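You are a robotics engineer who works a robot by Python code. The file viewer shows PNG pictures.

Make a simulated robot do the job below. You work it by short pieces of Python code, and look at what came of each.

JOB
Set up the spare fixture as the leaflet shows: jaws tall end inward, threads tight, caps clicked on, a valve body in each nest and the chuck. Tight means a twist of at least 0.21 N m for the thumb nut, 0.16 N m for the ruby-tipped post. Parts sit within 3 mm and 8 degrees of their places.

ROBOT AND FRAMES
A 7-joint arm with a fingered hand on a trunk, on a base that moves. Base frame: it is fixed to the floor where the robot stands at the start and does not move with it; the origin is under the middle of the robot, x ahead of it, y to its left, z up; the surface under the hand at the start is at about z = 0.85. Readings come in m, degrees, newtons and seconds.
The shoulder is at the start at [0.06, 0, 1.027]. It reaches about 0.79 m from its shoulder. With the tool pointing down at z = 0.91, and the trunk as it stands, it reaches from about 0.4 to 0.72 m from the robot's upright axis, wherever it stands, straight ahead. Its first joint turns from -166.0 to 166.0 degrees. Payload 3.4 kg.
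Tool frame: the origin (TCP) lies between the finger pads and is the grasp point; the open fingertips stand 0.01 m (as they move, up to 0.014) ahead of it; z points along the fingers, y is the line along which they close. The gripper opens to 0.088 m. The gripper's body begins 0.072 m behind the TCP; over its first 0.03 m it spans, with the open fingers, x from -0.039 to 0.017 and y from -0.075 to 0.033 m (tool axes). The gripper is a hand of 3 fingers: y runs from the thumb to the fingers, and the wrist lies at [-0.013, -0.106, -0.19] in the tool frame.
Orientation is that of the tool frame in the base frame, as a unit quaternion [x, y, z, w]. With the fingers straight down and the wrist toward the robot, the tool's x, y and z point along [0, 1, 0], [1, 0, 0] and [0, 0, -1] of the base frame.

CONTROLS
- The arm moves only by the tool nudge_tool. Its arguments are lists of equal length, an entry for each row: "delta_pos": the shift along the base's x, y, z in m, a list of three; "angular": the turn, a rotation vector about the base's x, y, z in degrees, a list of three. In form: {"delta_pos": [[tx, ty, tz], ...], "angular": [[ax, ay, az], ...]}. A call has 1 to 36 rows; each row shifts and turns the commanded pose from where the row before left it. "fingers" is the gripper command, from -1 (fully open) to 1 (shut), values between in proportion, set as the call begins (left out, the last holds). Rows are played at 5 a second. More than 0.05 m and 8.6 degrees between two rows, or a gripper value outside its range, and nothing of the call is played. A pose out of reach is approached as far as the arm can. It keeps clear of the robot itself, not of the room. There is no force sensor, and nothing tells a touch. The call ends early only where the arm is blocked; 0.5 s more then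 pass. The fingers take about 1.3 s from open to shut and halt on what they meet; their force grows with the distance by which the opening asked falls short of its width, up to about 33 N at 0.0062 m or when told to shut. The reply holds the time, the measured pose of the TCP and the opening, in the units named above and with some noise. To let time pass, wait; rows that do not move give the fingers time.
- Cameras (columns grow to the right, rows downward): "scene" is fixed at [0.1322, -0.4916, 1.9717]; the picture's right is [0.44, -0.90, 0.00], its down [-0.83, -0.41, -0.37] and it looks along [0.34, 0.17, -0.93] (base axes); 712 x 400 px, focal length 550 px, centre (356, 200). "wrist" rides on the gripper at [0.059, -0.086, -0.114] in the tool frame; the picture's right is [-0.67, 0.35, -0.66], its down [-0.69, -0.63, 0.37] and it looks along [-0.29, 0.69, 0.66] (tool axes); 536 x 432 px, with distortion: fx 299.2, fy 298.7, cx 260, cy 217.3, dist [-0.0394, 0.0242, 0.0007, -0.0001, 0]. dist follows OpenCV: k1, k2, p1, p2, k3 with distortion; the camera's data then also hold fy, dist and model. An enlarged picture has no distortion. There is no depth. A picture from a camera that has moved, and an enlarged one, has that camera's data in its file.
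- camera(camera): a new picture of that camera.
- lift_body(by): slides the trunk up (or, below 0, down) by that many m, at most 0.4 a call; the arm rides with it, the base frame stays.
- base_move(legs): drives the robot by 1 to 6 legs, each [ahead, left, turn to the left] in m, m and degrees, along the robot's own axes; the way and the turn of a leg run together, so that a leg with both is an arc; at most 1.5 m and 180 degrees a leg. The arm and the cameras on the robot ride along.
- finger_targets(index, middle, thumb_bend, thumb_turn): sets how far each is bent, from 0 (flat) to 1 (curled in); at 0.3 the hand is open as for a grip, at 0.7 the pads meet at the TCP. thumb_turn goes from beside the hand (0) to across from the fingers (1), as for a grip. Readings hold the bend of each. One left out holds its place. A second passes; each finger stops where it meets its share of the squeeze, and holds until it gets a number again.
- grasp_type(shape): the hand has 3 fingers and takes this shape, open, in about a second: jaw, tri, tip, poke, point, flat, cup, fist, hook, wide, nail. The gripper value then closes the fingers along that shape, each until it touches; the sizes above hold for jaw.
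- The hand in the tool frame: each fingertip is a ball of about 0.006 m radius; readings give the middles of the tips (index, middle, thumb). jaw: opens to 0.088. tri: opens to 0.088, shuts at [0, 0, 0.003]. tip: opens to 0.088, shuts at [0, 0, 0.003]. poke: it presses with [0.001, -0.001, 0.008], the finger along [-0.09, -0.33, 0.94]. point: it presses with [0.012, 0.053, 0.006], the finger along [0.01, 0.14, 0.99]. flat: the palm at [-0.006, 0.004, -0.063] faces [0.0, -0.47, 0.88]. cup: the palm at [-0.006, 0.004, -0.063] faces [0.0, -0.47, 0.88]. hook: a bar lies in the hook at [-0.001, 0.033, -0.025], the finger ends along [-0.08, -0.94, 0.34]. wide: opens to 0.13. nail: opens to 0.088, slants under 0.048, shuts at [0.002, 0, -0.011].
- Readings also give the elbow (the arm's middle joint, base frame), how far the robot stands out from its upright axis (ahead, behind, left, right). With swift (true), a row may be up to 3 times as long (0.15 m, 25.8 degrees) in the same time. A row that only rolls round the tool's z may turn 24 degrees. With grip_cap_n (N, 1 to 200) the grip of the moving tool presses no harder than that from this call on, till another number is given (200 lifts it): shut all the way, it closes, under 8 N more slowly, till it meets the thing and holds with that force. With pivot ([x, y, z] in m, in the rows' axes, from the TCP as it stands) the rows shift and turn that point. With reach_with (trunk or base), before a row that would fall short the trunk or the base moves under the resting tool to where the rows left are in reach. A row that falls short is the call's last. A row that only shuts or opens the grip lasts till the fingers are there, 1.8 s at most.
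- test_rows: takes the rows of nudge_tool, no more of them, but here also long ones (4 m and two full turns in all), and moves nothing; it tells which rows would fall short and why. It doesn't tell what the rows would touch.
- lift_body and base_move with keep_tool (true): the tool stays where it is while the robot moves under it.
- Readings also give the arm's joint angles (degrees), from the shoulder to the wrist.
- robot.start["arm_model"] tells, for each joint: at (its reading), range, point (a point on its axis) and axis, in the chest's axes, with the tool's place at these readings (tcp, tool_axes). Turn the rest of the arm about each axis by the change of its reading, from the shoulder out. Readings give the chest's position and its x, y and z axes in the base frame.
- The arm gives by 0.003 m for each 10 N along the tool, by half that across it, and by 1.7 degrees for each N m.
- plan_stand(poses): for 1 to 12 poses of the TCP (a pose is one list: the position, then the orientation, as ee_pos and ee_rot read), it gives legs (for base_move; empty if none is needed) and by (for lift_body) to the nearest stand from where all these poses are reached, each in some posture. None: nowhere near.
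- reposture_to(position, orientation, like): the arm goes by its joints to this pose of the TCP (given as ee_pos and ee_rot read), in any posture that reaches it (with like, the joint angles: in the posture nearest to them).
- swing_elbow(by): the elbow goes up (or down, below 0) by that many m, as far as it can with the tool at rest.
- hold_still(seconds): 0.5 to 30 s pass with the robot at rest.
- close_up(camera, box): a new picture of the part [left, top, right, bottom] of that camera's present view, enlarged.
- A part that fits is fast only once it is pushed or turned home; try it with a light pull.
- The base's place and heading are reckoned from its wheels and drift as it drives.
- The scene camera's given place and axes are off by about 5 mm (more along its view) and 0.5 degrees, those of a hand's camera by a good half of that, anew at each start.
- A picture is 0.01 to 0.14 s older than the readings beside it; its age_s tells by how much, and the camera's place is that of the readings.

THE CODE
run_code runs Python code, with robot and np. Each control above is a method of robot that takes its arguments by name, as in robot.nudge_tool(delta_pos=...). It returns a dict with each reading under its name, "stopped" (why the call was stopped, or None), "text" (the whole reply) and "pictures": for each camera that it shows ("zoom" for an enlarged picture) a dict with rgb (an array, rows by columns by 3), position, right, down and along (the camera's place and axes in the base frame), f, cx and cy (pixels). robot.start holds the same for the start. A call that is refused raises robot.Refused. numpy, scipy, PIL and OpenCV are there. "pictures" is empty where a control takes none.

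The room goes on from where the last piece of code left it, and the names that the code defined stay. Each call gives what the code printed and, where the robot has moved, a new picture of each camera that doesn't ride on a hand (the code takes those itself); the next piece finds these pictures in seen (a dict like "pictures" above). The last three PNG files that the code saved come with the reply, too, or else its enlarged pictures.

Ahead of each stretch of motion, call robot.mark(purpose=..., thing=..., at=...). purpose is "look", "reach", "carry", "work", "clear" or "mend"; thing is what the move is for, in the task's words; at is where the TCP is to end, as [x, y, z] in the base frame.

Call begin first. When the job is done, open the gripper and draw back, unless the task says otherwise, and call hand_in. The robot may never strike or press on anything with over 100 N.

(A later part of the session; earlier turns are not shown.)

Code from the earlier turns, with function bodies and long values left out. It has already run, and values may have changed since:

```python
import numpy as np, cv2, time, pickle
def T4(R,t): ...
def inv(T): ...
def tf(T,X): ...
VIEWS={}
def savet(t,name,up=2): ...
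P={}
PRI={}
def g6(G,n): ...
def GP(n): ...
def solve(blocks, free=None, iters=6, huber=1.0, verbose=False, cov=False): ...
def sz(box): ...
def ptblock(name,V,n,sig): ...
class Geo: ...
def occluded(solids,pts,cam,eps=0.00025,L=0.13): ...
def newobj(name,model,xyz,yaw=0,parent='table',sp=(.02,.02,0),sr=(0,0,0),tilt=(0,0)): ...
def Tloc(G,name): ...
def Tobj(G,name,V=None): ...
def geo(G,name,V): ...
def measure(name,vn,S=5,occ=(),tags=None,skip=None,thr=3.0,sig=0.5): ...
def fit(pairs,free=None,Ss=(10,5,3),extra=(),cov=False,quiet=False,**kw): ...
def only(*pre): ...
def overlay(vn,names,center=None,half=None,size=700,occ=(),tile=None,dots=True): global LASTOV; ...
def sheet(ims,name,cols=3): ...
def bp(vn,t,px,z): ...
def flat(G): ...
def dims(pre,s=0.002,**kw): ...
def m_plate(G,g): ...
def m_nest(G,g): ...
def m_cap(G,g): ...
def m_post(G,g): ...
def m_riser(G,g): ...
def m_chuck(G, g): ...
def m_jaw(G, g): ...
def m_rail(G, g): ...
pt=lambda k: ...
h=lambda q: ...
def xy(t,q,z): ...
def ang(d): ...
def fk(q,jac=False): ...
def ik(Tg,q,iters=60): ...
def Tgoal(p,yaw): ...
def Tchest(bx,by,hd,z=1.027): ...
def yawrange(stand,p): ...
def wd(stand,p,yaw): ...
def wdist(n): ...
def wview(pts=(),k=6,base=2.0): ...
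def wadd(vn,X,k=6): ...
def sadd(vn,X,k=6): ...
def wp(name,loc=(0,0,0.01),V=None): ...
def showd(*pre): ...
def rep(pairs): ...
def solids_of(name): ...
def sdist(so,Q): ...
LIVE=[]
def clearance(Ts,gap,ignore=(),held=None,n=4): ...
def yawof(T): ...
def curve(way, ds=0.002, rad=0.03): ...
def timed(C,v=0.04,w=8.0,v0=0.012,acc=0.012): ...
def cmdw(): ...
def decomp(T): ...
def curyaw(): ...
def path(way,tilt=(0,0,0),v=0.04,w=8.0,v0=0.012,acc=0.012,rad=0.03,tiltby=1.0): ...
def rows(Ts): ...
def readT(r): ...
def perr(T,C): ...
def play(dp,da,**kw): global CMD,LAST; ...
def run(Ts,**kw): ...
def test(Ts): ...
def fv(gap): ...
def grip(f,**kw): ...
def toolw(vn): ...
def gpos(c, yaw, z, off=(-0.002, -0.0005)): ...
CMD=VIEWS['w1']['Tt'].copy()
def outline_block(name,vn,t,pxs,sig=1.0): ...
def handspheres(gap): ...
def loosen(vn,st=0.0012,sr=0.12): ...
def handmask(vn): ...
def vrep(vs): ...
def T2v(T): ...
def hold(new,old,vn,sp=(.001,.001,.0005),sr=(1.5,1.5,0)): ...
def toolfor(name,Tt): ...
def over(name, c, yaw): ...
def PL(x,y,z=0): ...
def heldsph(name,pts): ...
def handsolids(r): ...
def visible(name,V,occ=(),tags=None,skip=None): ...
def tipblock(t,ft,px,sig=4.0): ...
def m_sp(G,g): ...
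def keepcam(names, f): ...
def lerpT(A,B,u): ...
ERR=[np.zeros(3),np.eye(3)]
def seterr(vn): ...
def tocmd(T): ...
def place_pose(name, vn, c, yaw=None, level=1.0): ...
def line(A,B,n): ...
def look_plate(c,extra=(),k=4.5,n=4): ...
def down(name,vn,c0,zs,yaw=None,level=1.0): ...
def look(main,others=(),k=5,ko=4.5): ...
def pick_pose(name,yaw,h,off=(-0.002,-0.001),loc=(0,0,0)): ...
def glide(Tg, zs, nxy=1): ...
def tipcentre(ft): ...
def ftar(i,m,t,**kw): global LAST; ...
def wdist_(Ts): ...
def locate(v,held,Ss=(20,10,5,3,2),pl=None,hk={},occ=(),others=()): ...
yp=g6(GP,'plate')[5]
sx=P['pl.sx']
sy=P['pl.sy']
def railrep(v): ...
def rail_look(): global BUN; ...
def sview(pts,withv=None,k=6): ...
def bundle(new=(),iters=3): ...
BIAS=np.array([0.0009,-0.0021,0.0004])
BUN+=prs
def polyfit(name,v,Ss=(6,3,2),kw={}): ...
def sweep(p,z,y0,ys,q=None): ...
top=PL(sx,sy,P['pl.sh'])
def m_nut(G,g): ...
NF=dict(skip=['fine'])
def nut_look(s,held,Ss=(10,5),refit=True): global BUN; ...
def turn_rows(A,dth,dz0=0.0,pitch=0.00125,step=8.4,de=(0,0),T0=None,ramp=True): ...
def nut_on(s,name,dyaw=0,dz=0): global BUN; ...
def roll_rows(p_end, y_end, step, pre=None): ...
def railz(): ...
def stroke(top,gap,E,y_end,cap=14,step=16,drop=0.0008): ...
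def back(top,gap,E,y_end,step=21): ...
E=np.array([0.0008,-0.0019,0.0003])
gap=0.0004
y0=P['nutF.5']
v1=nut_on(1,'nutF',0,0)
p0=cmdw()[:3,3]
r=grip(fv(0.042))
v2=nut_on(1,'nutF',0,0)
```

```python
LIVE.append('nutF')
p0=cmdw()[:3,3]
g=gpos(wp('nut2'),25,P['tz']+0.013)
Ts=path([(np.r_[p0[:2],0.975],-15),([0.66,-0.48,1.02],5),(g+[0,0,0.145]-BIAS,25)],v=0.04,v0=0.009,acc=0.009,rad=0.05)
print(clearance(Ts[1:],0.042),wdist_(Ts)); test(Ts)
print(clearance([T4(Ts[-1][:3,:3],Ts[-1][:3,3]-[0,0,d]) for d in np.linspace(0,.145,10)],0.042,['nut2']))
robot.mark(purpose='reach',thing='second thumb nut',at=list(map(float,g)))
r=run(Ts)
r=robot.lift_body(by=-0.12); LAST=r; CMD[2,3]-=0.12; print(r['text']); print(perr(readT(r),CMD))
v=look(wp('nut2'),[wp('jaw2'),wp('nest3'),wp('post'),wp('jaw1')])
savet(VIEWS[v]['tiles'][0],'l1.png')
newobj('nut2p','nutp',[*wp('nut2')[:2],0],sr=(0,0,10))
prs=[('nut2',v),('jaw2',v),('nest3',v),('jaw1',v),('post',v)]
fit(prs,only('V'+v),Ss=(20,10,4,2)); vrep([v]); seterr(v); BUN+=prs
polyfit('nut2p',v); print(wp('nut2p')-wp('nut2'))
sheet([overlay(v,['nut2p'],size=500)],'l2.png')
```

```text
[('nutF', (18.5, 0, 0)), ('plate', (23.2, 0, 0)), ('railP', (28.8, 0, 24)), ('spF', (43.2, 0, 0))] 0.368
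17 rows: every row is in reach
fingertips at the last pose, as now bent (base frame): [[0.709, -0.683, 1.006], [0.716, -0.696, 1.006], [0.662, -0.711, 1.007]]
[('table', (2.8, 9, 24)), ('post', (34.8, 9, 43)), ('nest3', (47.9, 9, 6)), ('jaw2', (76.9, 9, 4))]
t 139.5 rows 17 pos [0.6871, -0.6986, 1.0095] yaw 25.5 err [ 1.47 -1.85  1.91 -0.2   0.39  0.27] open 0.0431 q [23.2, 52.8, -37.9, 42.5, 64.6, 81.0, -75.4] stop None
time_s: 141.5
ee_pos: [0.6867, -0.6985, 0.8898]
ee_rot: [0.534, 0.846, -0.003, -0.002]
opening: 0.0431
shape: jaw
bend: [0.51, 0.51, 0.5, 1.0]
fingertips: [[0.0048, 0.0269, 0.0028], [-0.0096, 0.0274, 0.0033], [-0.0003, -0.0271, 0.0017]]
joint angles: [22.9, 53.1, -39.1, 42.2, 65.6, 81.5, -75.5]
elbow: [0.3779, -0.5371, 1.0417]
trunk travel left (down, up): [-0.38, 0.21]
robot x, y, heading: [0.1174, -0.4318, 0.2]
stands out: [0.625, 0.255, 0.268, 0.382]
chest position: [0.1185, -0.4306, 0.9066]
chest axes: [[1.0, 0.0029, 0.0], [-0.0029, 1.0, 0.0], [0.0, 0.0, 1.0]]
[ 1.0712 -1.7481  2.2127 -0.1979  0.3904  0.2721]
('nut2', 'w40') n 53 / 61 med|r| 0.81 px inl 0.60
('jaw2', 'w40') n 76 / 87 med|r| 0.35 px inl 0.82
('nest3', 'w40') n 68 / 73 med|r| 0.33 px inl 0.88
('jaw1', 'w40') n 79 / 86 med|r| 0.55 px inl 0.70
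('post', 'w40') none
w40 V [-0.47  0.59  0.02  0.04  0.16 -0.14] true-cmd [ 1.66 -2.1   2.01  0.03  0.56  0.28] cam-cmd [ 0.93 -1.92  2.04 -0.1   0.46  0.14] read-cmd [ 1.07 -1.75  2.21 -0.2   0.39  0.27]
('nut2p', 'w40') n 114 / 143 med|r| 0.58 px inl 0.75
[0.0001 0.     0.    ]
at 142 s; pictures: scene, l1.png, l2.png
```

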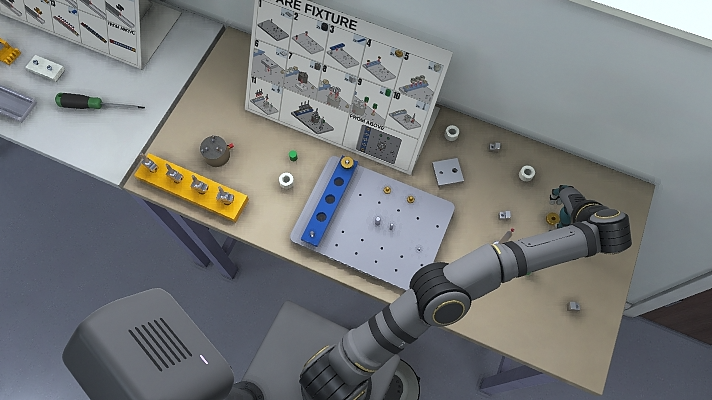

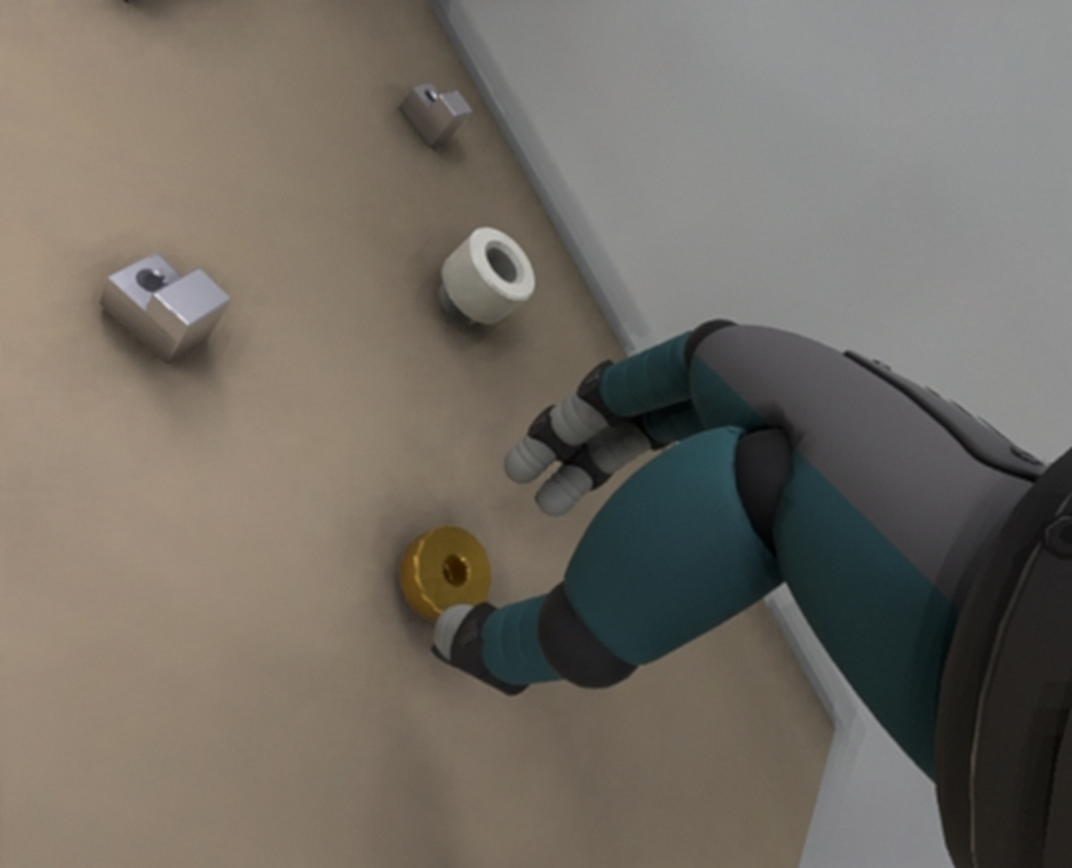

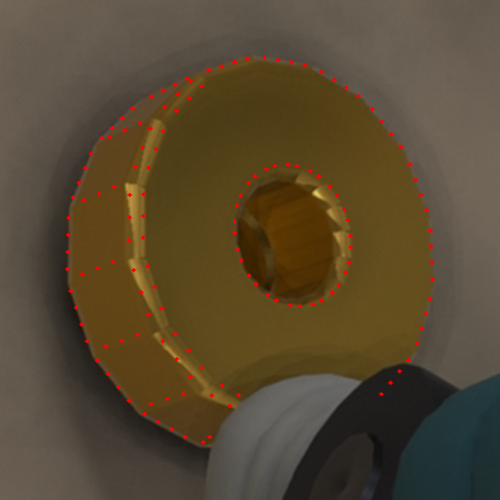

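```python
Tg=pick_pose('nut2p',25,0.0128,off=(-0.0015,0.0003)); print(perr(Tg,cmdw()))
r=run(glide(Tg,[.018,.009,.003,0],2),grip_cap_n=22)
r=ftar(0.615,0.615,0.655)
v=look(wp('nut2'),[wp('jaw2'),wp('nest3')])
fit([('jaw2',v),('nest3',v)],only('V'+v),Ss=(15,8,4,2)); vrep([v])
x,rr=tipcentre(r['fingertips'])
newobj('nut2c','nutp',[*tf(toolw(v),[x[0],x[1],0])[:2],0],g6(GP,'nut2p')[5],sr=(0,0,10))
fit([('nut2c',v,NF)],only('nut2c'),Ss=(20,10,5),quiet=True); polyfit('nut2c',v); print((g6(GP,'nut2c')-g6(GP,'nut2p'))*[1e3,1e3,1e3,1,1,1])
hold('h5','nut2c',v,sp=(.003,.003,.0005),sr=(1.2,1.2,5)); LIVE.remove('nut2')
sheet([overlay(v,['nut2c'],size=500)],'l2.png')
top=PL(-sx,sy,P['pl.sh']); g=over('h5',top+[0,0,0.006],140)-BIAS; p0=cmdw()[:3,3]
Ts=path([(np.r_[p0[0]-.01,p0[1]+.005,0.97],25),([0.63,-0.55,1.02],45),([0.50,-0.36,1.0],105),(g+[0,0,0.035],140),(g,140)],v=0.04,v0=0.008,acc=0.009,rad=0.05)
print(clearance(Ts[2:],0.03,held=heldsph('h5',[(0,0,.009,.014)]),n=6),wdist_(Ts)); test(Ts)
dp,da=rows(Ts); print(robot.test_rows(delta_pos=dp+[[0,0,-.018]]+[[0,0,0]]*6,angular=da+[[0,0,0]]+[[0,0,-40]]*6)['text'])
```

```text
[ -1.1731  -0.6792 -26.8125  -0.0293  -0.5555  -0.2754]
t 142.7 rows 4 pos [0.6854, -0.6986, 0.8609] yaw 25.5 err [ 0.94 -1.18  0.13  0.19  0.45  0.55] open 0.0431 q [21.5, 52.5, -38.0, 49.0, 65.9, 77.5, -80.1] stop None
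t 143.9 open 0.0176 tips [[0.0043, 0.0143, 0.0034], [-0.0092, 0.0152, 0.0031], [0.0008, -0.0172, 0.0038]] bend [0.61, 0.62, 0.65, 1.0] centre [-3.49 -0.78] 16.97
('jaw2', 'w41') n 80 / 86 med|r| 0.48 px inl 0.79
('nest3', 'w41') n 65 / 75 med|r| 0.40 px inl 0.83
w41 V [0.46 0.62 0.17 0.07 0.08 0.01] true-cmd [ 1.87 -1.85  0.93  0.18  0.61  0.46] cam-cmd [ 1.52 -2.53  1.09  0.13  0.51  0.47] read-cmd [ 0.84 -1.08  0.33  0.19  0.45  0.55]
('nut2c', 'w41') n 51 / 111 med|r| 0.44 px inl 0.84
[ 0.2078 -0.563   0.      0.      0.      0.3093]
h5 [ -0.0555  -2.2629 -11.7058  -0.1581   0.014  -23.5354]
[('plate', (1.4, 20, 47)), ('railP', (18.1, 20, 47)), ('spN', (29.8, 20, 47)), ('table', (43.3, 0, 47)), ('post', (46.8, 4, 25)), ('nest3', (74.9, 0, 2))] 0.401
23 rows: every row is in reach
fingertips at the last pose, as now bent (base frame): [[0.397, -0.255, 0.928], [0.405, -0.245, 0.928], [0.423, -0.273, 0.927]]
every row is in reach
fingertips at the last pose, as now bent (base frame): [[0.412, -0.277, 0.91], [0.399, -0.275, 0.91], [0.415, -0.245, 0.909]]
at 144 s; pictures: scene, l2.png
```

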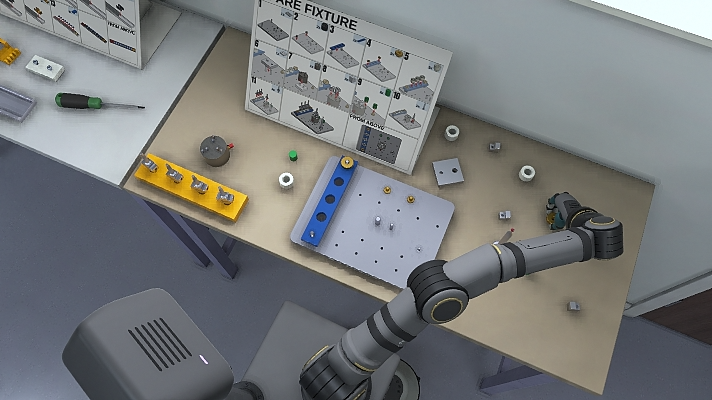

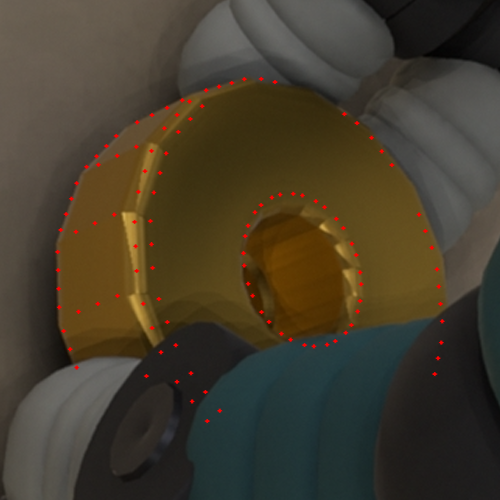

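```python
robot.mark(purpose='carry',thing='second thumb nut',at=list(map(float,g-[0,0,0.018])))
r=run(Ts); print(r['fingertips'],r['elbow'])
v=look(top+[0,0,.004],[PL(-sx,sy,.03),PL(-.044,sy,.027),PL(-.06,.05),PL(-.1,.14),PL(-.1,.05),wp('nest1')],k=5,ko=4)
savet(VIEWS[v]['tiles'][0],'l1.png')
prs=[('plate',v,dict(skip=['foot'],occ=['h5','railP','spF','spN'])),('railP',v,dict(occ=['h5','plate']))]
fit(prs,only('V'+v),Ss=(15,8,4,2)); vrep([v]); seterr(v); BUN+=prs
fit([('h5',v,NF)],only('h5'),Ss=(20,10,5),quiet=True); fit([('h5',v)],only('h5'),Ss=(4,3,2)); print(g6(GP,'h5')*[1e3,1e3,1e3,1,1,1])
print('nut bottom - stud top',(wp('h5',(0,0,0),VIEWS[v])-top)*1000,T2v(Tobj(GP,'h5',VIEWS[v]))[1:])
s=sview([top],v)
sheet([overlay(vv,['plate','h5','railP'],size=700,center=top,half=0.035,occ=['h5','railP']) for vv in (v,s)],'l2.png')
```

```text
t 149.9 rows 23 pos [0.4103, -0.2619, 0.9314] yaw 140.7 err [ 0.84 -1.86  1.69 -0.13 -0.04  0.46] open 0.017 q [-29.2, -0.5, -10.3, 105.4, 30.8, 95.7, -124.1] stop None
[[0.0044, 0.014, 0.0034], [-0.0093, 0.0148, 0.0018], [0.0006, -0.018, 0.0041]] [0.2081, -0.4231, 1.168]
('plate', 'w42') n 42 / 56 med|r| 0.84 px inl 0.57
('railP', 'w42') n 65 / 71 med|r| 0.39 px inl 0.83
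w42 V [-0.39  0.77  0.45 -0.02 -0.    0.05] true-cmd [ 0.9  -2.44  0.49 -0.16  0.03  0.39] cam-cmd [ 1.26 -3.22  0.94 -0.17  0.01  0.44] read-cmd [ 0.84 -1.86  1.69 -0.13 -0.04  0.46]
('h5', 'w42') n 83 / 113 med|r| 0.37 px inl 0.81
[ -0.6839  -3.4196 -10.8981  -1.4961  -3.9355 -21.137 ]
nut bottom - stud top [1.2076 0.1296 6.8854] (np.float64(119.24261816770155), array([3.5062, 2.1072]))
at 150 s; pictures: scene, l1.png, l2.png
```

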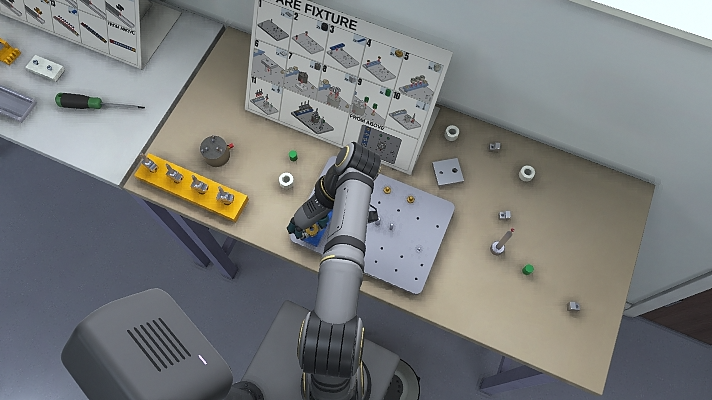

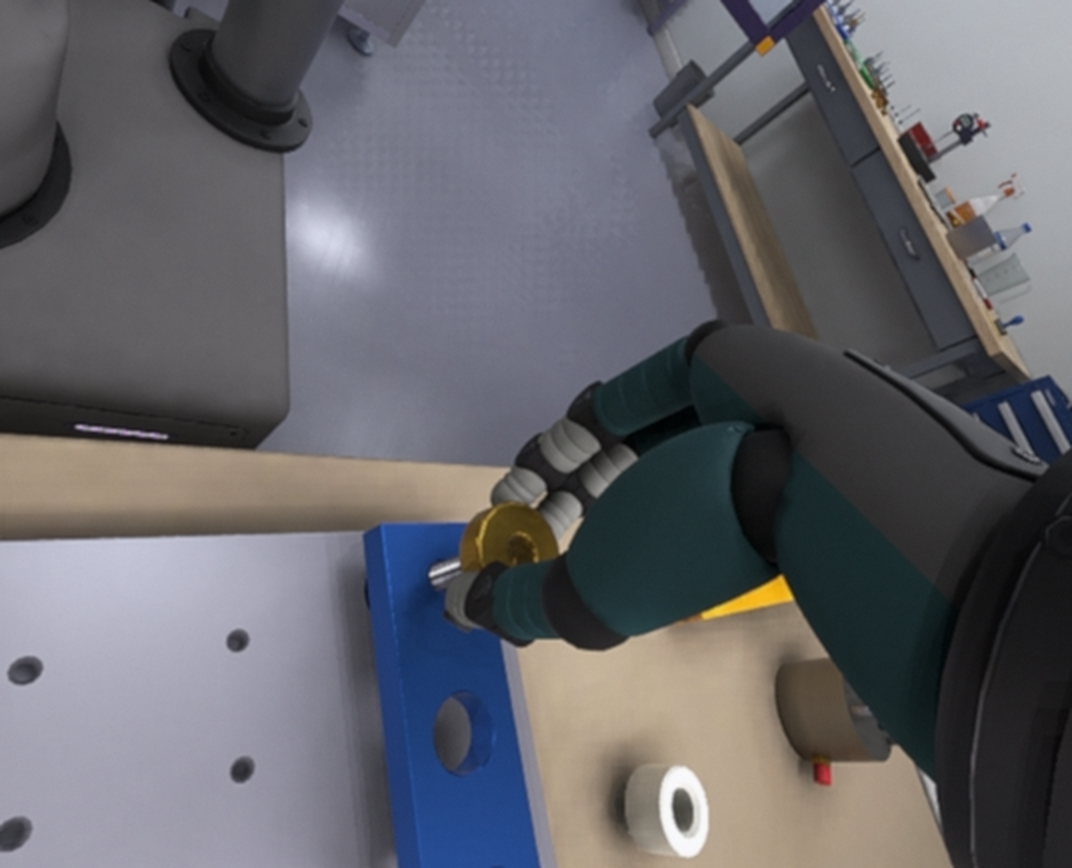

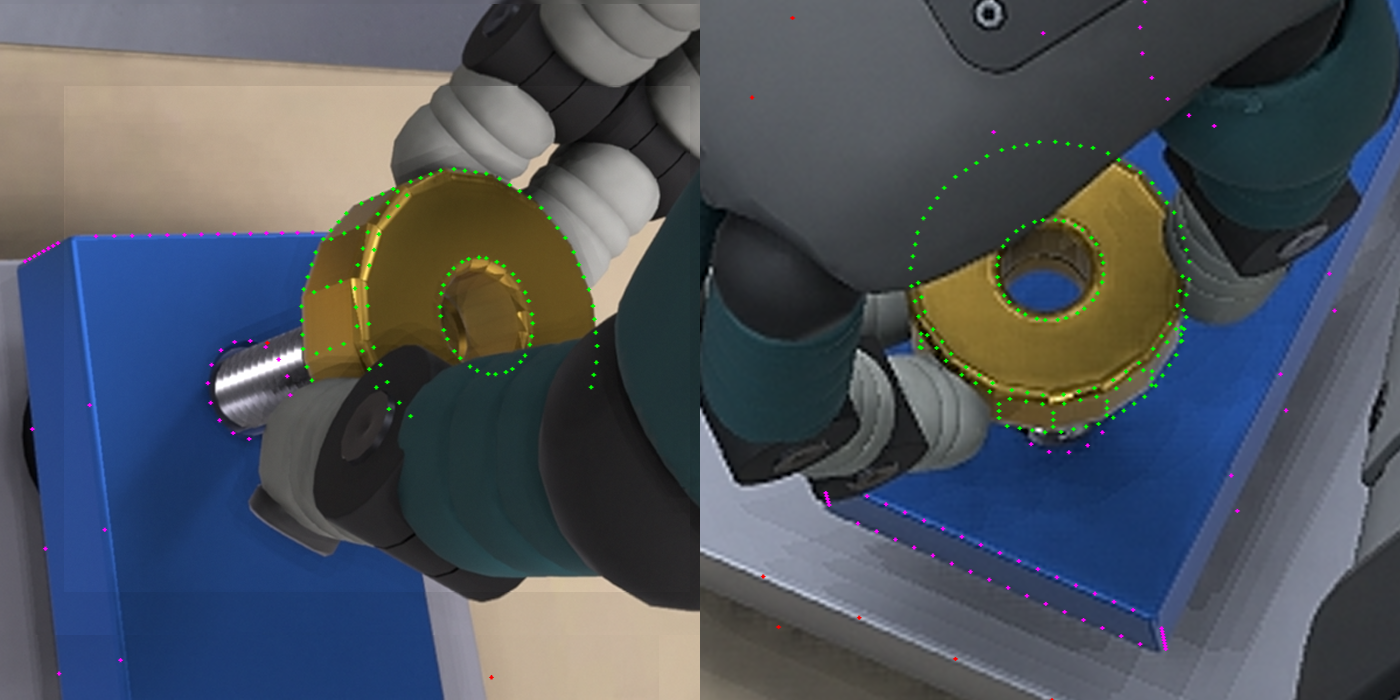

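```python
for q in [(-.048,.005),(-.08,.005)]: wadd('w42',PL(*q),5)
def plate_check(pts=((.045,-.085),(-.06,-.1),(.06,0))):
    s=sview([PL(*q) for q in pts]); newobj('ptmp','plate',g6(GP,'plate')[:3],g6(GP,'plate')[5],sr=(0,0,5))
    fit([('ptmp',s,dict(tags=['hole']))],only('ptmp'),Ss=(8,4,2)); print('plate moved',(g6(GP,'ptmp')-g6(GP,'plate'))*[1e3,1e3,1e3,1,1,1]); return s
plate_check()
fit([('plate','w42',dict(tags=['hole','studN'],occ=['h5','railP','spF','spN']))],only('Vw42'),Ss=(6,3,2)); vrep(['w42'])
fit([('railP','w42',dict(occ=['h5','plate']))],only('railP'),Ss=(6,3,2)); print(g6(GP,'railP')*[1e3,1e3,1e3,1,1,1])
sv=[k for k in VIEWS if VIEWS[k].get('with')=='w42'][0]
fit([('h5','w42'),('h5',sv,dict(thr=8))],only('h5'),Ss=(4,3,2)); print(g6(GP,'h5')*[1e3,1e3,1e3,1,1,1])
print('nut bottom - stud top',(wp('h5',(0,0,0),VIEWS['w42'])-top)*1000,T2v(Tobj(GP,'h5',VIEWS['w42']))[1:])
sheet([overlay(vv,['plate','h5','railP'],size=700,center=top,half=0.03,occ=['h5','railP']) for vv in ('w42',sv)],'l2.png')
```

```text
('ptmp', 's44') n 130 / 156 med|r| 0.08 px inl 0.97
plate moved [-0.0529  0.0083  0.      0.      0.      0.0038]
('plate', 'w42') n 45 / 46 med|r| 0.40 px inl 0.96
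w42 V [-0.48  0.93 -0.56 -0.   -0.02 -0.01] true-cmd [ 0.84 -2.26  1.5  -0.16  0.01  0.45] cam-cmd [ 1.26 -3.22  0.94 -0.17  0.01  0.44] read-cmd [ 0.84 -1.86  1.69 -0.13 -0.04  0.46]
('railP', 'w42') n 68 / 72 med|r| 0.28 px inl 0.87
[  0.1256 100.2941  34.0108   0.       0.      -0.2628]
('h5', 'w42') n 82 / 113 med|r| 0.38 px inl 0.80
('h5', 's43') n 118 / 150 med|r| 0.44 px inl 0.85
[ -0.6424  -3.4204 -10.9276  -1.4527  -4.0356 -21.1181]
nut bottom - stud top [1.1169 0.3387 7.8661] (np.float64(119.32139770587415), array([3.5329, 2.1934]))
at 150 s; pictures: l2.png
```

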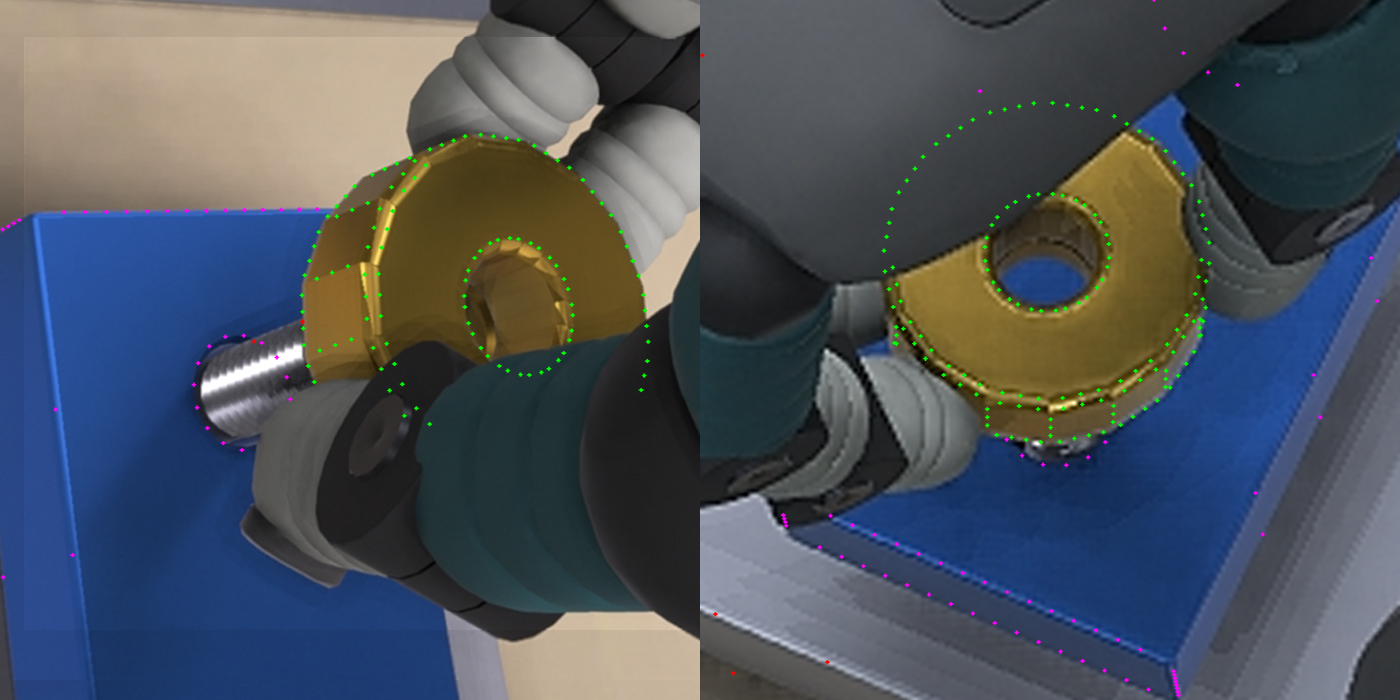

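```python
s2_=sview([PL(sx,sy,.03),PL(.03,sy,.03)],'w42')
PRI['railP.4']=(0,0.5); PRI['railP.3']=(0,0.3); PRI['railP.2']=(0.033,0.002); PRI['railP.5']=(0,1)
prs=[('railP','w42',dict(occ=['h5','plate'])),('railP',sv,dict(occ=['h5','plate'],thr=6)),('railP',s2_,dict(occ=['nutF','plate'],thr=6)),('railP','w39',dict(occ=['nutF','plate'])),('railP','w36',dict(occ=['nutF','plate'])),
 ('plate','w42',dict(tags=['hole','studN','edge'],occ=['h5','railP','spF','spN'])),('plate','w39',dict(skip=['foot'],occ=['nutF','railP','spF','spN'])),('plate','w36',dict(skip=['foot'],occ=['nutF','railP','spF','spN'])),('h5','w42'),('h5',sv,dict(thr=8))]
c=fit(prs,only('railP','Vw42','Vw39','Vw36','h5'),Ss=(4,3,2),cov=True); print(g6(GP,'railP')*[1e3,1e3,1e3,1,1,1],[round(c['railP.%d'%i],5) for i in range(6)]); vrep(['w42','w39','w36'])
print('nut bottom - stud top',(wp('h5',(0,0,0),VIEWS['w42'])-top)*1000,T2v(Tobj(GP,'h5',VIEWS['w42']))[1:])
sheet([overlay('w42',['railP','plate'],size=800,center=PL(-.06,.07,.02),half=0.075,occ=['h5','railP']),overlay(s2_,['railP','nutF'],size=800,center=PL(.06,sy,.03),half=0.06,occ=['nutF'])],'l2.png')
```

```text
('railP', 'w42') n 69 / 72 med|r| 0.35 px inl 0.84
('railP', 's43') n 63 / 95 med|r| 0.26 px inl 0.83
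('railP', 's45') n 29 / 108 med|r| 0.77 px inl 0.55
('railP', 'w39') n 47 / 49 med|r| 0.20 px inl 0.91
('railP', 'w36') n 90 / 107 med|r| 0.55 px inl 0.84
('plate', 'w42') n 60 / 60 med|r| 0.48 px inl 0.93
('plate', 'w39') n 120 / 123 med|r| 0.30 px inl 0.87
('plate', 'w36') n 280 / 306 med|r| 0.28 px inl 0.92
('h5', 'w42') n 82 / 112 med|r| 0.39 px inl 0.82
('h5', 's43') n 118 / 150 med|r| 0.41 px inl 0.75
[ -0.0632 100.5352  33.7137   0.0086   0.0583  -0.1779] [np.float64(3e-05), np.float64(4e-05), np.float64(6e-05), np.float64(0.12251), np.float64(0.03869), np.float64(0.02385)]
w42 V [-0.32  1.   -0.56  0.01 -0.11 -0.07] true-cmd [ 0.68 -2.34  1.5  -0.09 -0.06  0.51] cam-cmd [ 1.26 -3.22  0.94 -0.17  0.01  0.44] read-cmd [ 0.84 -1.86  1.69 -0.13 -0.04  0.46]
w39 V [-0.51  0.45  1.52 -0.05  0.13  0.05] true-cmd [ 0.27 -1.79  1.45  0.05  0.19  0.16] cam-cmd [-0.03 -1.18  2.97 -0.06  0.27  0.21] read-cmd [ 0.74 -2.16  1.54 -0.08  0.26  0.16]
w36 V [-0.45 -1.26 -0.05 -0.11  0.03 -0.12] true-cmd [-0.   -1.99  0.84 -0.11 -0.03  0.43] cam-cmd [-0.17 -3.31  0.79 -0.   -0.06  0.32] read-cmd [ 0.64 -1.66  2.24  0.05 -0.13  0.25]
nut bottom - stud top [0.9613 0.2802 7.8578] (np.float64(119.30840253705706), array([3.5709, 2.2961]))
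at 150 s; pictures: l2.png
```

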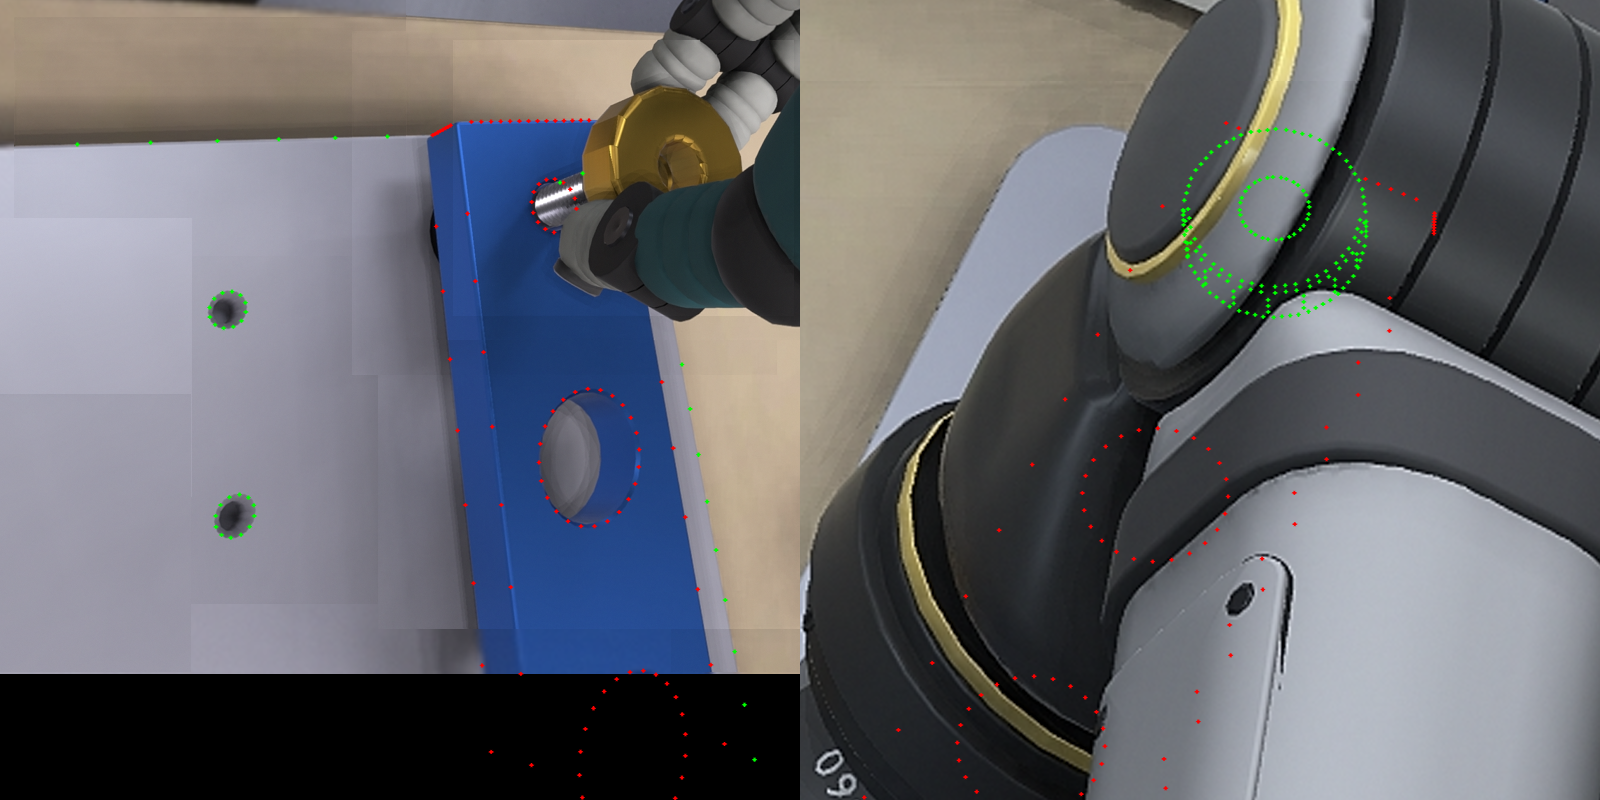

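```python
BUN=[p for p in BUN if not (p[0]=='railP' and p[1] not in('w42','w39','w36'))]
seterr('w42'); zt=top[2]
Ts=down('h5','w42',top,[zt+.005,zt+.002,zt,zt-.002,zt-.005,zt-.008,zt-.011,zt-.0128],level=0.85)
Ts[0]=lerpT(cmdw(),Ts[0],0.6)
r=run(Ts); print(r['fingertips'])
newobj('nutN','nutp',[-sx,sy,P['pl.h']+P['pl.sh']-0.012],119.3-yp,'plate',sp=(.0002,.0002,.004),sr=(1,1,10))
def nut_on(s,name,dyaw=0,dz=0):
    global BUN
    v=look(PL(s*sx,sy,.040),[PL(s*.044,sy,.027),PL(s*.045,.03),PL(s*.1,.14),PL(s*.1,.05),PL(s*.078,0)],k=5,ko=4)
    prs=[('plate',v,dict(skip=['foot'],occ=[name,'railP','spF','spN'])),('railP',v,dict(occ=[name,'plate','nutF']))]
    fit(prs,only('V'+v),Ss=(15,8,4,2),quiet=True); rep(prs); vrep([v]); seterr(v)
    P[name+'.5']+=dyaw; P[name+'.2']+=dz; PRI[name+'.5']=(P[name+'.5'],10); PRI[name+'.2']=(P[name+'.2'],.004)
    fit([(name,v,NF)],only(name+'.2'),Ss=(15,8),quiet=True); polyfit(name,v,Ss=(5,3))
    print(name,'gap to rail mm %.2f'%((wp(name,(0,0,0))[2]-railz())*1000),'yaw %.1f'%P[name+'.5'],'tilt',g6(GP,name)[3:5],'hand yaw %.2f'%yawof(toolw(v)),'nut in tool',tf(inv(toolw(v)),wp(name,(0,0,0)))*1000)
    return v
v=nut_on(-1,'nutN')
sheet([overlay(v,['nutN','railP'],size=800,center=top,half=0.03,occ=['nutN','railP'])],'l2.png')
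```

```text
t 151.8 rows 8 pos [0.4083, -0.2615, 0.9111] yaw 140.7 err [ 0.17 -1.77  2.04  0.02 -0.32  0.53] open 0.0169 q [-30.0, -1.1, -9.1, 108.6, 28.1, 91.0, -123.4] stop None
[[0.0044, 0.014, 0.0034], [-0.0093, 0.0148, 0.0018], [0.0006, -0.018, 0.0041]]
[('plate', 'w46', 62, 0.44), ('railP', 'w46', 55, 0.37)]
w46 V [-0.22 -0.03  0.13  0.03 -0.1  -0.04] true-cmd [ 0.36 -2.56  2.35  0.01 -0.24  0.53] cam-cmd [ 0.21 -2.7   2.48 -0.05 -0.16  0.48] read-cmd [ 0.17 -1.77  2.04  0.02 -0.32  0.53]
('nutN', 'w46') n 84 / 112 med|r| 0.54 px inl 0.76
nutN gap to rail mm 5.37 yaw 116.6 tilt [-0.1601  0.9499] hand yaw 140.54 nut in tool [-3.4466 -0.6477 10.5575]
at 152 s; pictures: scene, l2.png
```

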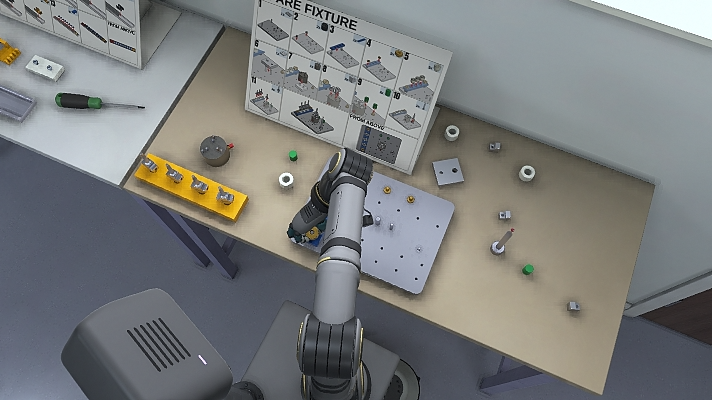

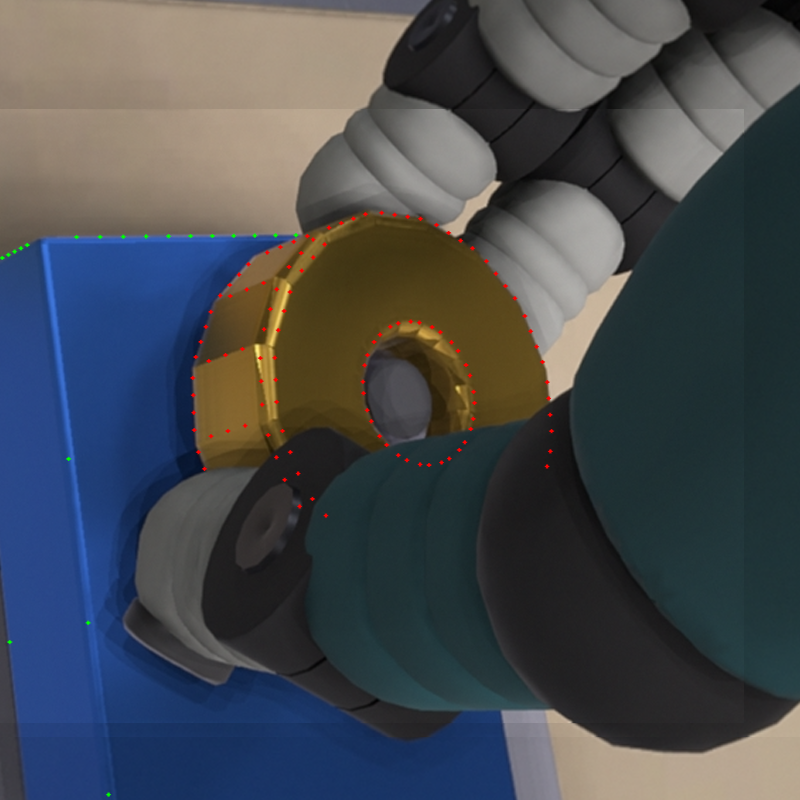

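```python
ERR[0]=np.array([0.0004,-0.0025,0])
Ts=turn_rows(top,-238,dz0=-0.0005,de=(0.0003,0.0005)); test(Ts); print(clearance(Ts,0.03,['plate','railP','spN']))
robot.mark(purpose='work',thing='second thumb nut',at=list(map(float,top)))
r=run(Ts); print(r['fingertips'],r['elbow']); print(r['text'])
v=nut_on(-1,'nutN',-238,-0.0008)
sheet([overlay(v,['nutN','railP'],size=800,center=top,half=0.03,occ=['nutN','railP'])],'l2.png')
```

```text
30 rows: every row is in reach
fingertips at the last pose, as now bent (base frame): [[0.418, -0.276, 0.906], [0.404, -0.275, 0.906], [0.418, -0.244, 0.907]]
[('table', (46.4, 29, 12)), ('nest1', (97.9, 13, 5)), ('nutF', (114.4, 19, 6)), ('spF', (125.4, 19, 6))]
t 159.6 rows 30 pos [0.4152, -0.2606, 0.9101] yaw -97.3 err [ 0.74 -0.32  2.36  0.14 -0.29  0.45] open 0.0168 q [6.5, 4.0, 56.7, 105.2, -21.3, 100.9, 150.3] stop None
[[0.0035, 0.013, 0.002], [-0.0089, 0.0145, 0.0023], [0.0006, -0.018, 0.0041]] [0.2224, -0.4067, 1.1681]
time_s: 159.6
ee_pos: [0.4152, -0.2606, 0.9101]
ee_rot: [0.997, -0.064, 0.014, -0.031]
opening: 0.0168
shape: fingers
bend: [0.64, 0.63, 0.66, 1.0]
fingertips: [[0.0035, 0.013, 0.002], [-0.0089, 0.0145, 0.0023], [0.0006, -0.018, 0.0041]]
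joint angles: [6.5, 4.0, 56.7, 105.2, -21.3, 100.9, 150.3]
elbow: [0.2224, -0.4067, 1.1681]
joints allow a turn about the tool's z of: [30.0, -60.0]
trunk travel left (down, up): [-0.38, 0.21]
robot x, y, heading: [0.1174, -0.4318, 0.2]
stands out: [0.385, 0.255, 0.324, 0.268]
chest position: [0.1185, -0.4309, 0.9066]
chest axes: [[1.0, 0.0029, 0.0006], [-0.0029, 1.0, -0.0008], [-0.0006, 0.0008, 1.0]]
[('plate', 'w47', 274, 0.38), ('railP', 'w47', 85, 0.27)]
w47 V [-0.2  -0.29  0.74  0.09  0.08 -0.04] true-cmd [ 1.02 -2.6   2.45  0.17 -0.31  0.34] cam-cmd [ 1.17 -2.96  3.18  0.1  -0.22  0.3 ] read-cmd [ 0.74 -0.32  2.36  0.14 -0.29  0.45]
('nutN', 'w47') n 98 / 116 med|r| 0.49 px inl 0.85
nutN gap to rail mm 4.81 yaw -117.2 tilt [0.788  0.1256] hand yaw -97.62 nut in tool [-4.0437 -1.2296  9.8824]
at 160 s; pictures: scene, l2.png
```

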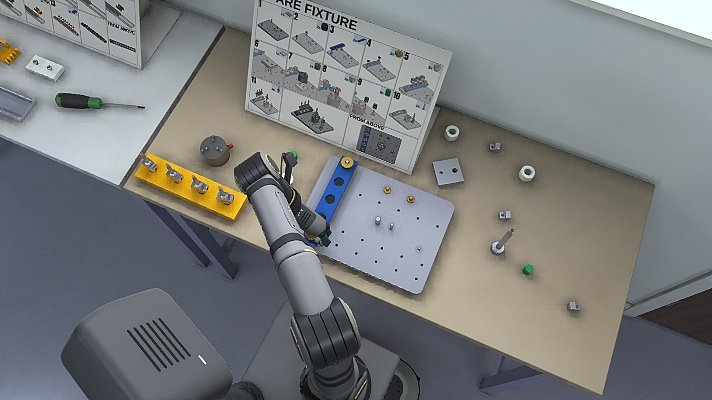

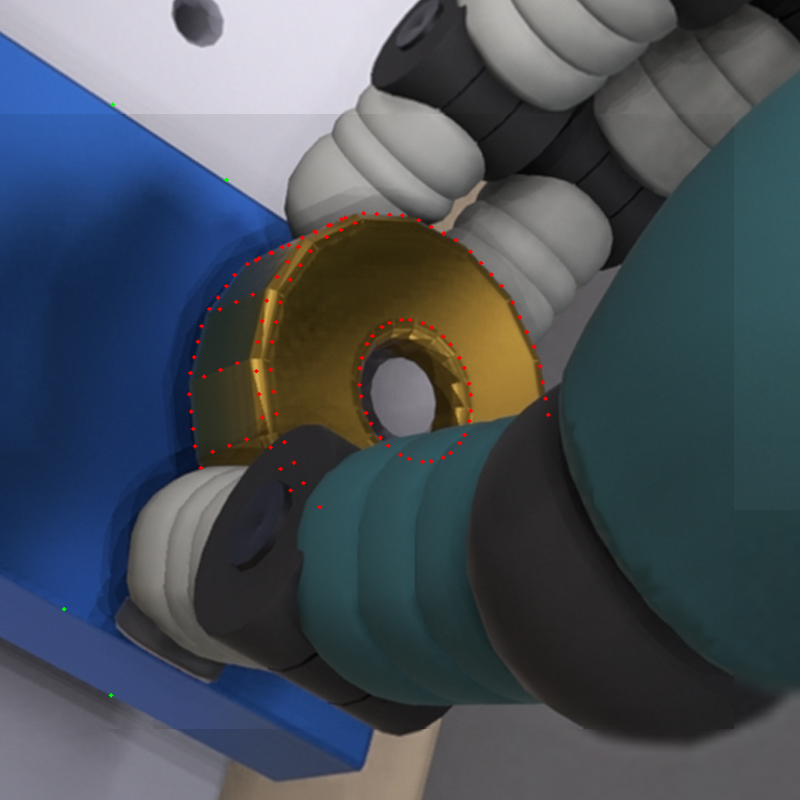

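```python
E=np.array([0.0007,-0.0024,0.0022]); gap=0.0047; PRI['nutN.3']=(0,.3); PRI['nutN.4']=(0,.3)
A=np.r_[top[:2],railz()+gap+0.0130]-E
Ts=roll_rows(A,155,21,pre=A); test(Ts)
r=run([cmdw()]+Ts,fingers=fv(0.042))
v=nut_on(-1,'nutN'); ims=[overlay(v,['nutN','railP'],size=500,center=top,half=0.03,occ=['nutN','railP'])]
gap=float(wp('nutN',(0,0,0))[2]-railz())
test(roll_rows(A,-106,18))
for k in range(2):
    r=stroke(top,gap,E,-106,step=18,drop=0.0009); print(r['fingertips'])
    gap-=0.0009
    r=back(top,gap,E,155)
    v=nut_on(-1,'nutN',-261,-0.0009)
    gap=float(wp('nutN',(0,0,0))[2]-railz())
    ims.append(overlay(v,['nutN','railP'],size=500,center=top,half=0.03,occ=['nutN','railP']))
sheet(ims,'l2.png')
```

```text
14 rows: every row is in reach
fingertips at the last pose, as now bent (base frame): [[0.399, -0.258, 0.911], [0.403, -0.245, 0.911], [0.429, -0.267, 0.909]]
t 163.1 rows 15 pos [0.414, -0.2598, 0.9128] yaw 155.7 err [ 2.84 -1.77  1.8  -0.   -0.24  0.46] open 0.0422 q [-132.4, -45.8, -81.1, 102.6, -8.7, 92.6, -98.0] stop None
[('plate', 'w48', 51, 0.42), ('railP', 'w48', 45, 0.42)]
w48 V [ 0.3   0.74 -0.44 -0.07 -0.07 -0.01] true-cmd [ 0.84 -1.89  1.47  0.13 -0.15  0.47] cam-cmd [ 1.64 -1.92  1.03  0.04 -0.18  0.47] read-cmd [ 2.84 -1.77  1.8  -0.   -0.24  0.46]
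('nutN', 'w48') n 135 / 164 med|r| 0.63 px inl 0.68
nutN gap to rail mm 4.93 yaw -117.3 tilt [-0.0372  0.078 ] hand yaw 155.47 nut in tool [ 0.7185 -0.233  12.037 ]
16 rows: every row is in reach
fingertips at the last pose, as now bent (base frame): [[0.41, -0.287, 0.91], [0.396, -0.283, 0.91], [0.42, -0.233, 0.91]]
t 168.5 rows 17 pos [0.4123, -0.2603, 0.911] yaw -105.5 err [ 1.14 -2.27  0.67  0.16 -0.25  0.28] open 0.0221 q [-4.9, 9.4, 46.8, 100.4, -20.3, 107.6, 158.9] stop None
[[0.0053, 0.017, 0.0028], [-0.0098, 0.0153, 0.003], [0.0013, -0.0175, 0.0024]]
t 173.2 rows 15 pos [0.4125, -0.2609, 0.9129] yaw 155.7 err [ 1.34 -2.87  2.57 -0.29 -0.01  0.46] open 0.0394 q [-132.5, -45.6, -81.2, 102.4, -8.6, 92.9, -97.8] stop None
[('plate', 'w49', 51, 0.4), ('railP', 'w49', 44, 0.34)]
w49 V [ 0.38 -0.78  1.04 -0.05 -0.05  0.04] true-cmd [ 1.03 -2.19  2.07 -0.17 -0.13  0.38] cam-cmd [ 0.48 -1.52  3.1  -0.24 -0.15  0.41] read-cmd [ 1.34 -2.87  2.57 -0.29 -0.01  0.46]
('nutN', 'w49') n 151 / 173 med|r| 0.69 px inl 0.68
nutN gap to rail mm 3.99 yaw -375.1 tilt [0.1028 0.0909] hand yaw 155.38 nut in tool [ 0.3959  0.1058 12.9002]
t 178.2 rows 17 pos [0.4121, -0.2594, 0.9114] yaw -105.4 err [ 0.94 -1.38  2.01  0.29 -0.15  0.39] open 0.021 q [-6.3, 9.2, 45.1, 100.7, -20.0, 107.2, 158.7] stop None
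[[0.0054, 0.0168, 0.003], [-0.0099, 0.0151, 0.0035], [-0.0003, -0.0161, 0.0017]]
t 182.8 rows 15 pos [0.4136, -0.2608, 0.9112] yaw 155.5 err [ 2.44 -2.78  1.81 -0.03  0.01  0.3 ] open 0.0393 q [-132.6, -46.6, -81.0, 102.6, -9.2, 92.7, -97.4] stop None
[('plate', 'w50', 51, 0.44), ('railP', 'w50', 46, 0.39)]
w50 V [ 0.27 -0.08  0.03 -0.04 -0.06 -0.  ] true-cmd [ 1.45 -2.1   2.02  0.15  0.1   0.34] cam-cmd [ 1.5  -1.82  2.06  0.08  0.09  0.34] read-cmd [ 2.44 -2.78  1.81 -0.03  0.01  0.3 ]
('nutN', 'w50') n 141 / 164 med|r| 0.61 px inl 0.69
nutN gap to rail mm 3.26 yaw -638.4 tilt [ 0.0108 -0.0542] hand yaw 155.35 nut in tool [ 0.8482  0.2617 12.6554]
at 183 s; pictures: scene, l2.png
```

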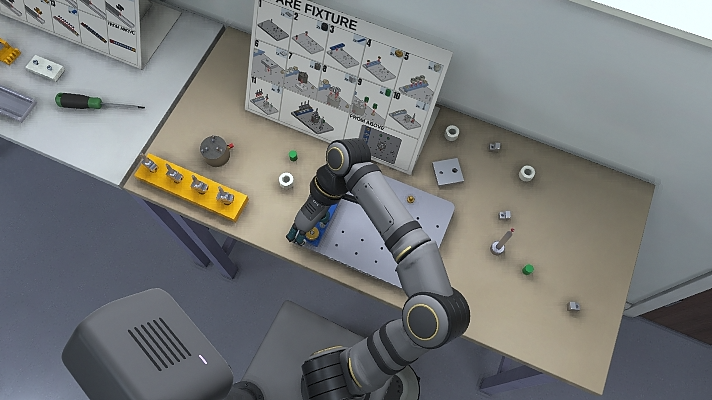

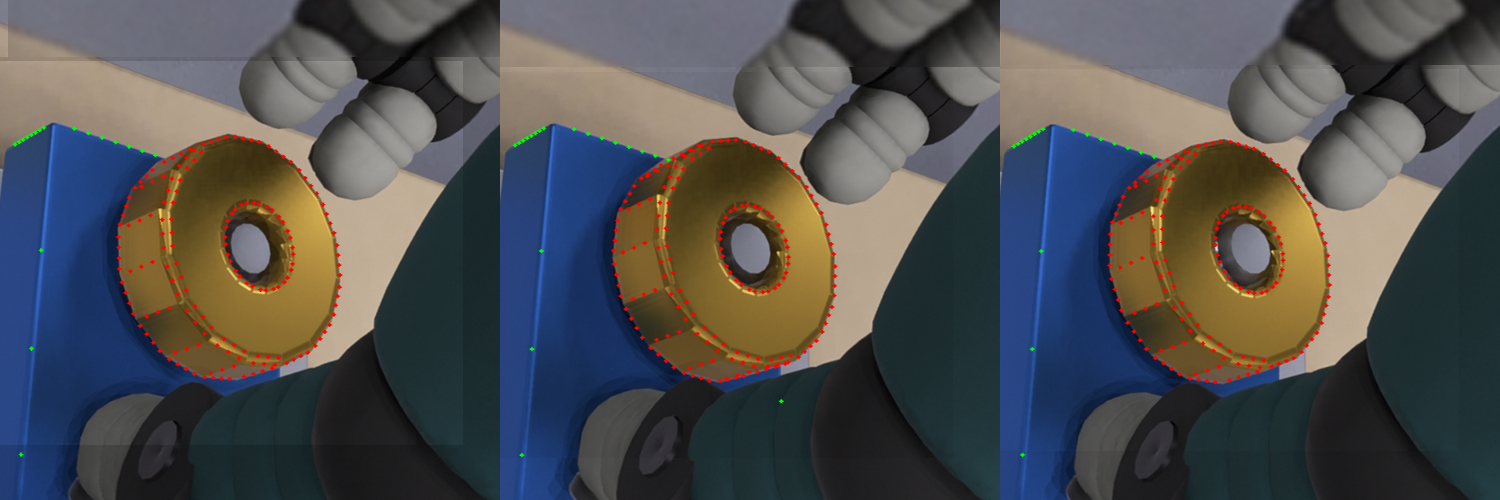

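```python
ims=[]; E=np.array([0.0010,-0.0022,0.0020])
for k in range(2):
    r=stroke(top,gap,E,-106,step=18,drop=0.0009); print(r['fingertips'])
    gap-=0.0009
    r=back(top,gap,E,155)
    v=nut_on(-1,'nutN',-261,-0.0009)
    gap=float(wp('nutN',(0,0,0))[2]-railz())
    ims.append(overlay(v,['nutN','railP'],size=500,center=top,half=0.03,occ=['nutN','railP']))
sheet(ims,'l2.png')
print('far nut top',(wp('nutF',(0,0,0))[2]-railz())*1000)
```

```text
t 187.4 rows 17 pos [0.411, -0.2596, 0.9094] yaw -105.6 err [ 0.14 -1.37  0.54  0.07 -0.12  0.16] open 0.0185 q [-6.9, 9.2, 44.5, 100.8, -19.9, 107.3, 158.7] stop None
[[0.0063, 0.0156, 0.0032], [-0.0083, 0.0133, 0.0033], [0.0015, -0.0165, 0.0025]]
t 192.0 rows 15 pos [0.4123, -0.2596, 0.9105] yaw 155.5 err [ 1.44 -1.37  1.64  0.13 -0.02  0.3 ] open 0.0392 q [-132.6, -47.8, -80.2, 102.9, -10.1, 92.7, -96.3] stop None
[('plate', 'w51', 51, 0.43), ('railP', 'w51', 43, 0.28)]
w51 V [-0.93  0.42  1.11 -0.04 -0.08  0.  ] true-cmd [ 0.93 -2.36  1.84  0.15  0.08  0.27] cam-cmd [ 0.94 -3.39  2.95  0.06  0.08  0.27] read-cmd [ 1.44 -1.37  1.64  0.13 -0.02  0.3 ]
('nutN', 'w51') n 140 / 173 med|r| 0.64 px inl 0.69
nutN gap to rail mm 2.21 yaw -893.9 tilt [ 0.0829 -0.0516] hand yaw 155.27 nut in tool [ 0.0504 -0.0794 12.992 ]
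t 196.5 rows 17 pos [0.4111, -0.2601, 0.9084] yaw -105.4 err [ 0.24 -1.87  0.6  -0.16 -0.08  0.39] open 0.0183 q [-7.9, 9.2, 43.5, 100.8, -20.1, 107.2, 158.6] stop None
[[0.005, 0.0166, 0.0036], [-0.0081, 0.0143, 0.0026], [-0.0003, -0.0163, 0.002]]
t 201.2 rows 15 pos [0.413, -0.2599, 0.9099] yaw 155.7 err [ 2.14 -1.68  2.1   0.09 -0.18  0.46] open 0.0391 q [-132.6, -48.3, -80.1, 103.2, -10.7, 92.5, -96.1] stop None
[('plate', 'w52', 57, 0.55), ('railP', 'w52', 45, 0.45)]
w52 V [-0.08 -0.39  0.1  -0.03 -0.06 -0.06] true-cmd [ 0.94 -2.43  1.48  0.07 -0.05  0.35] cam-cmd [ 0.56 -2.34  1.58  0.   -0.05  0.29] read-cmd [ 2.14 -1.68  2.1   0.09 -0.18  0.46]
('nutN', 'w52') n 145 / 164 med|r| 0.56 px inl 0.70
nutN gap to rail mm 1.21 yaw -1150.3 tilt [ 0.1588 -0.1635] hand yaw 155.35 nut in tool [ 0.0105  0.0611 12.5797]
far nut top 0.5018040265689638
at 201 s; pictures: scene, l2.png
```

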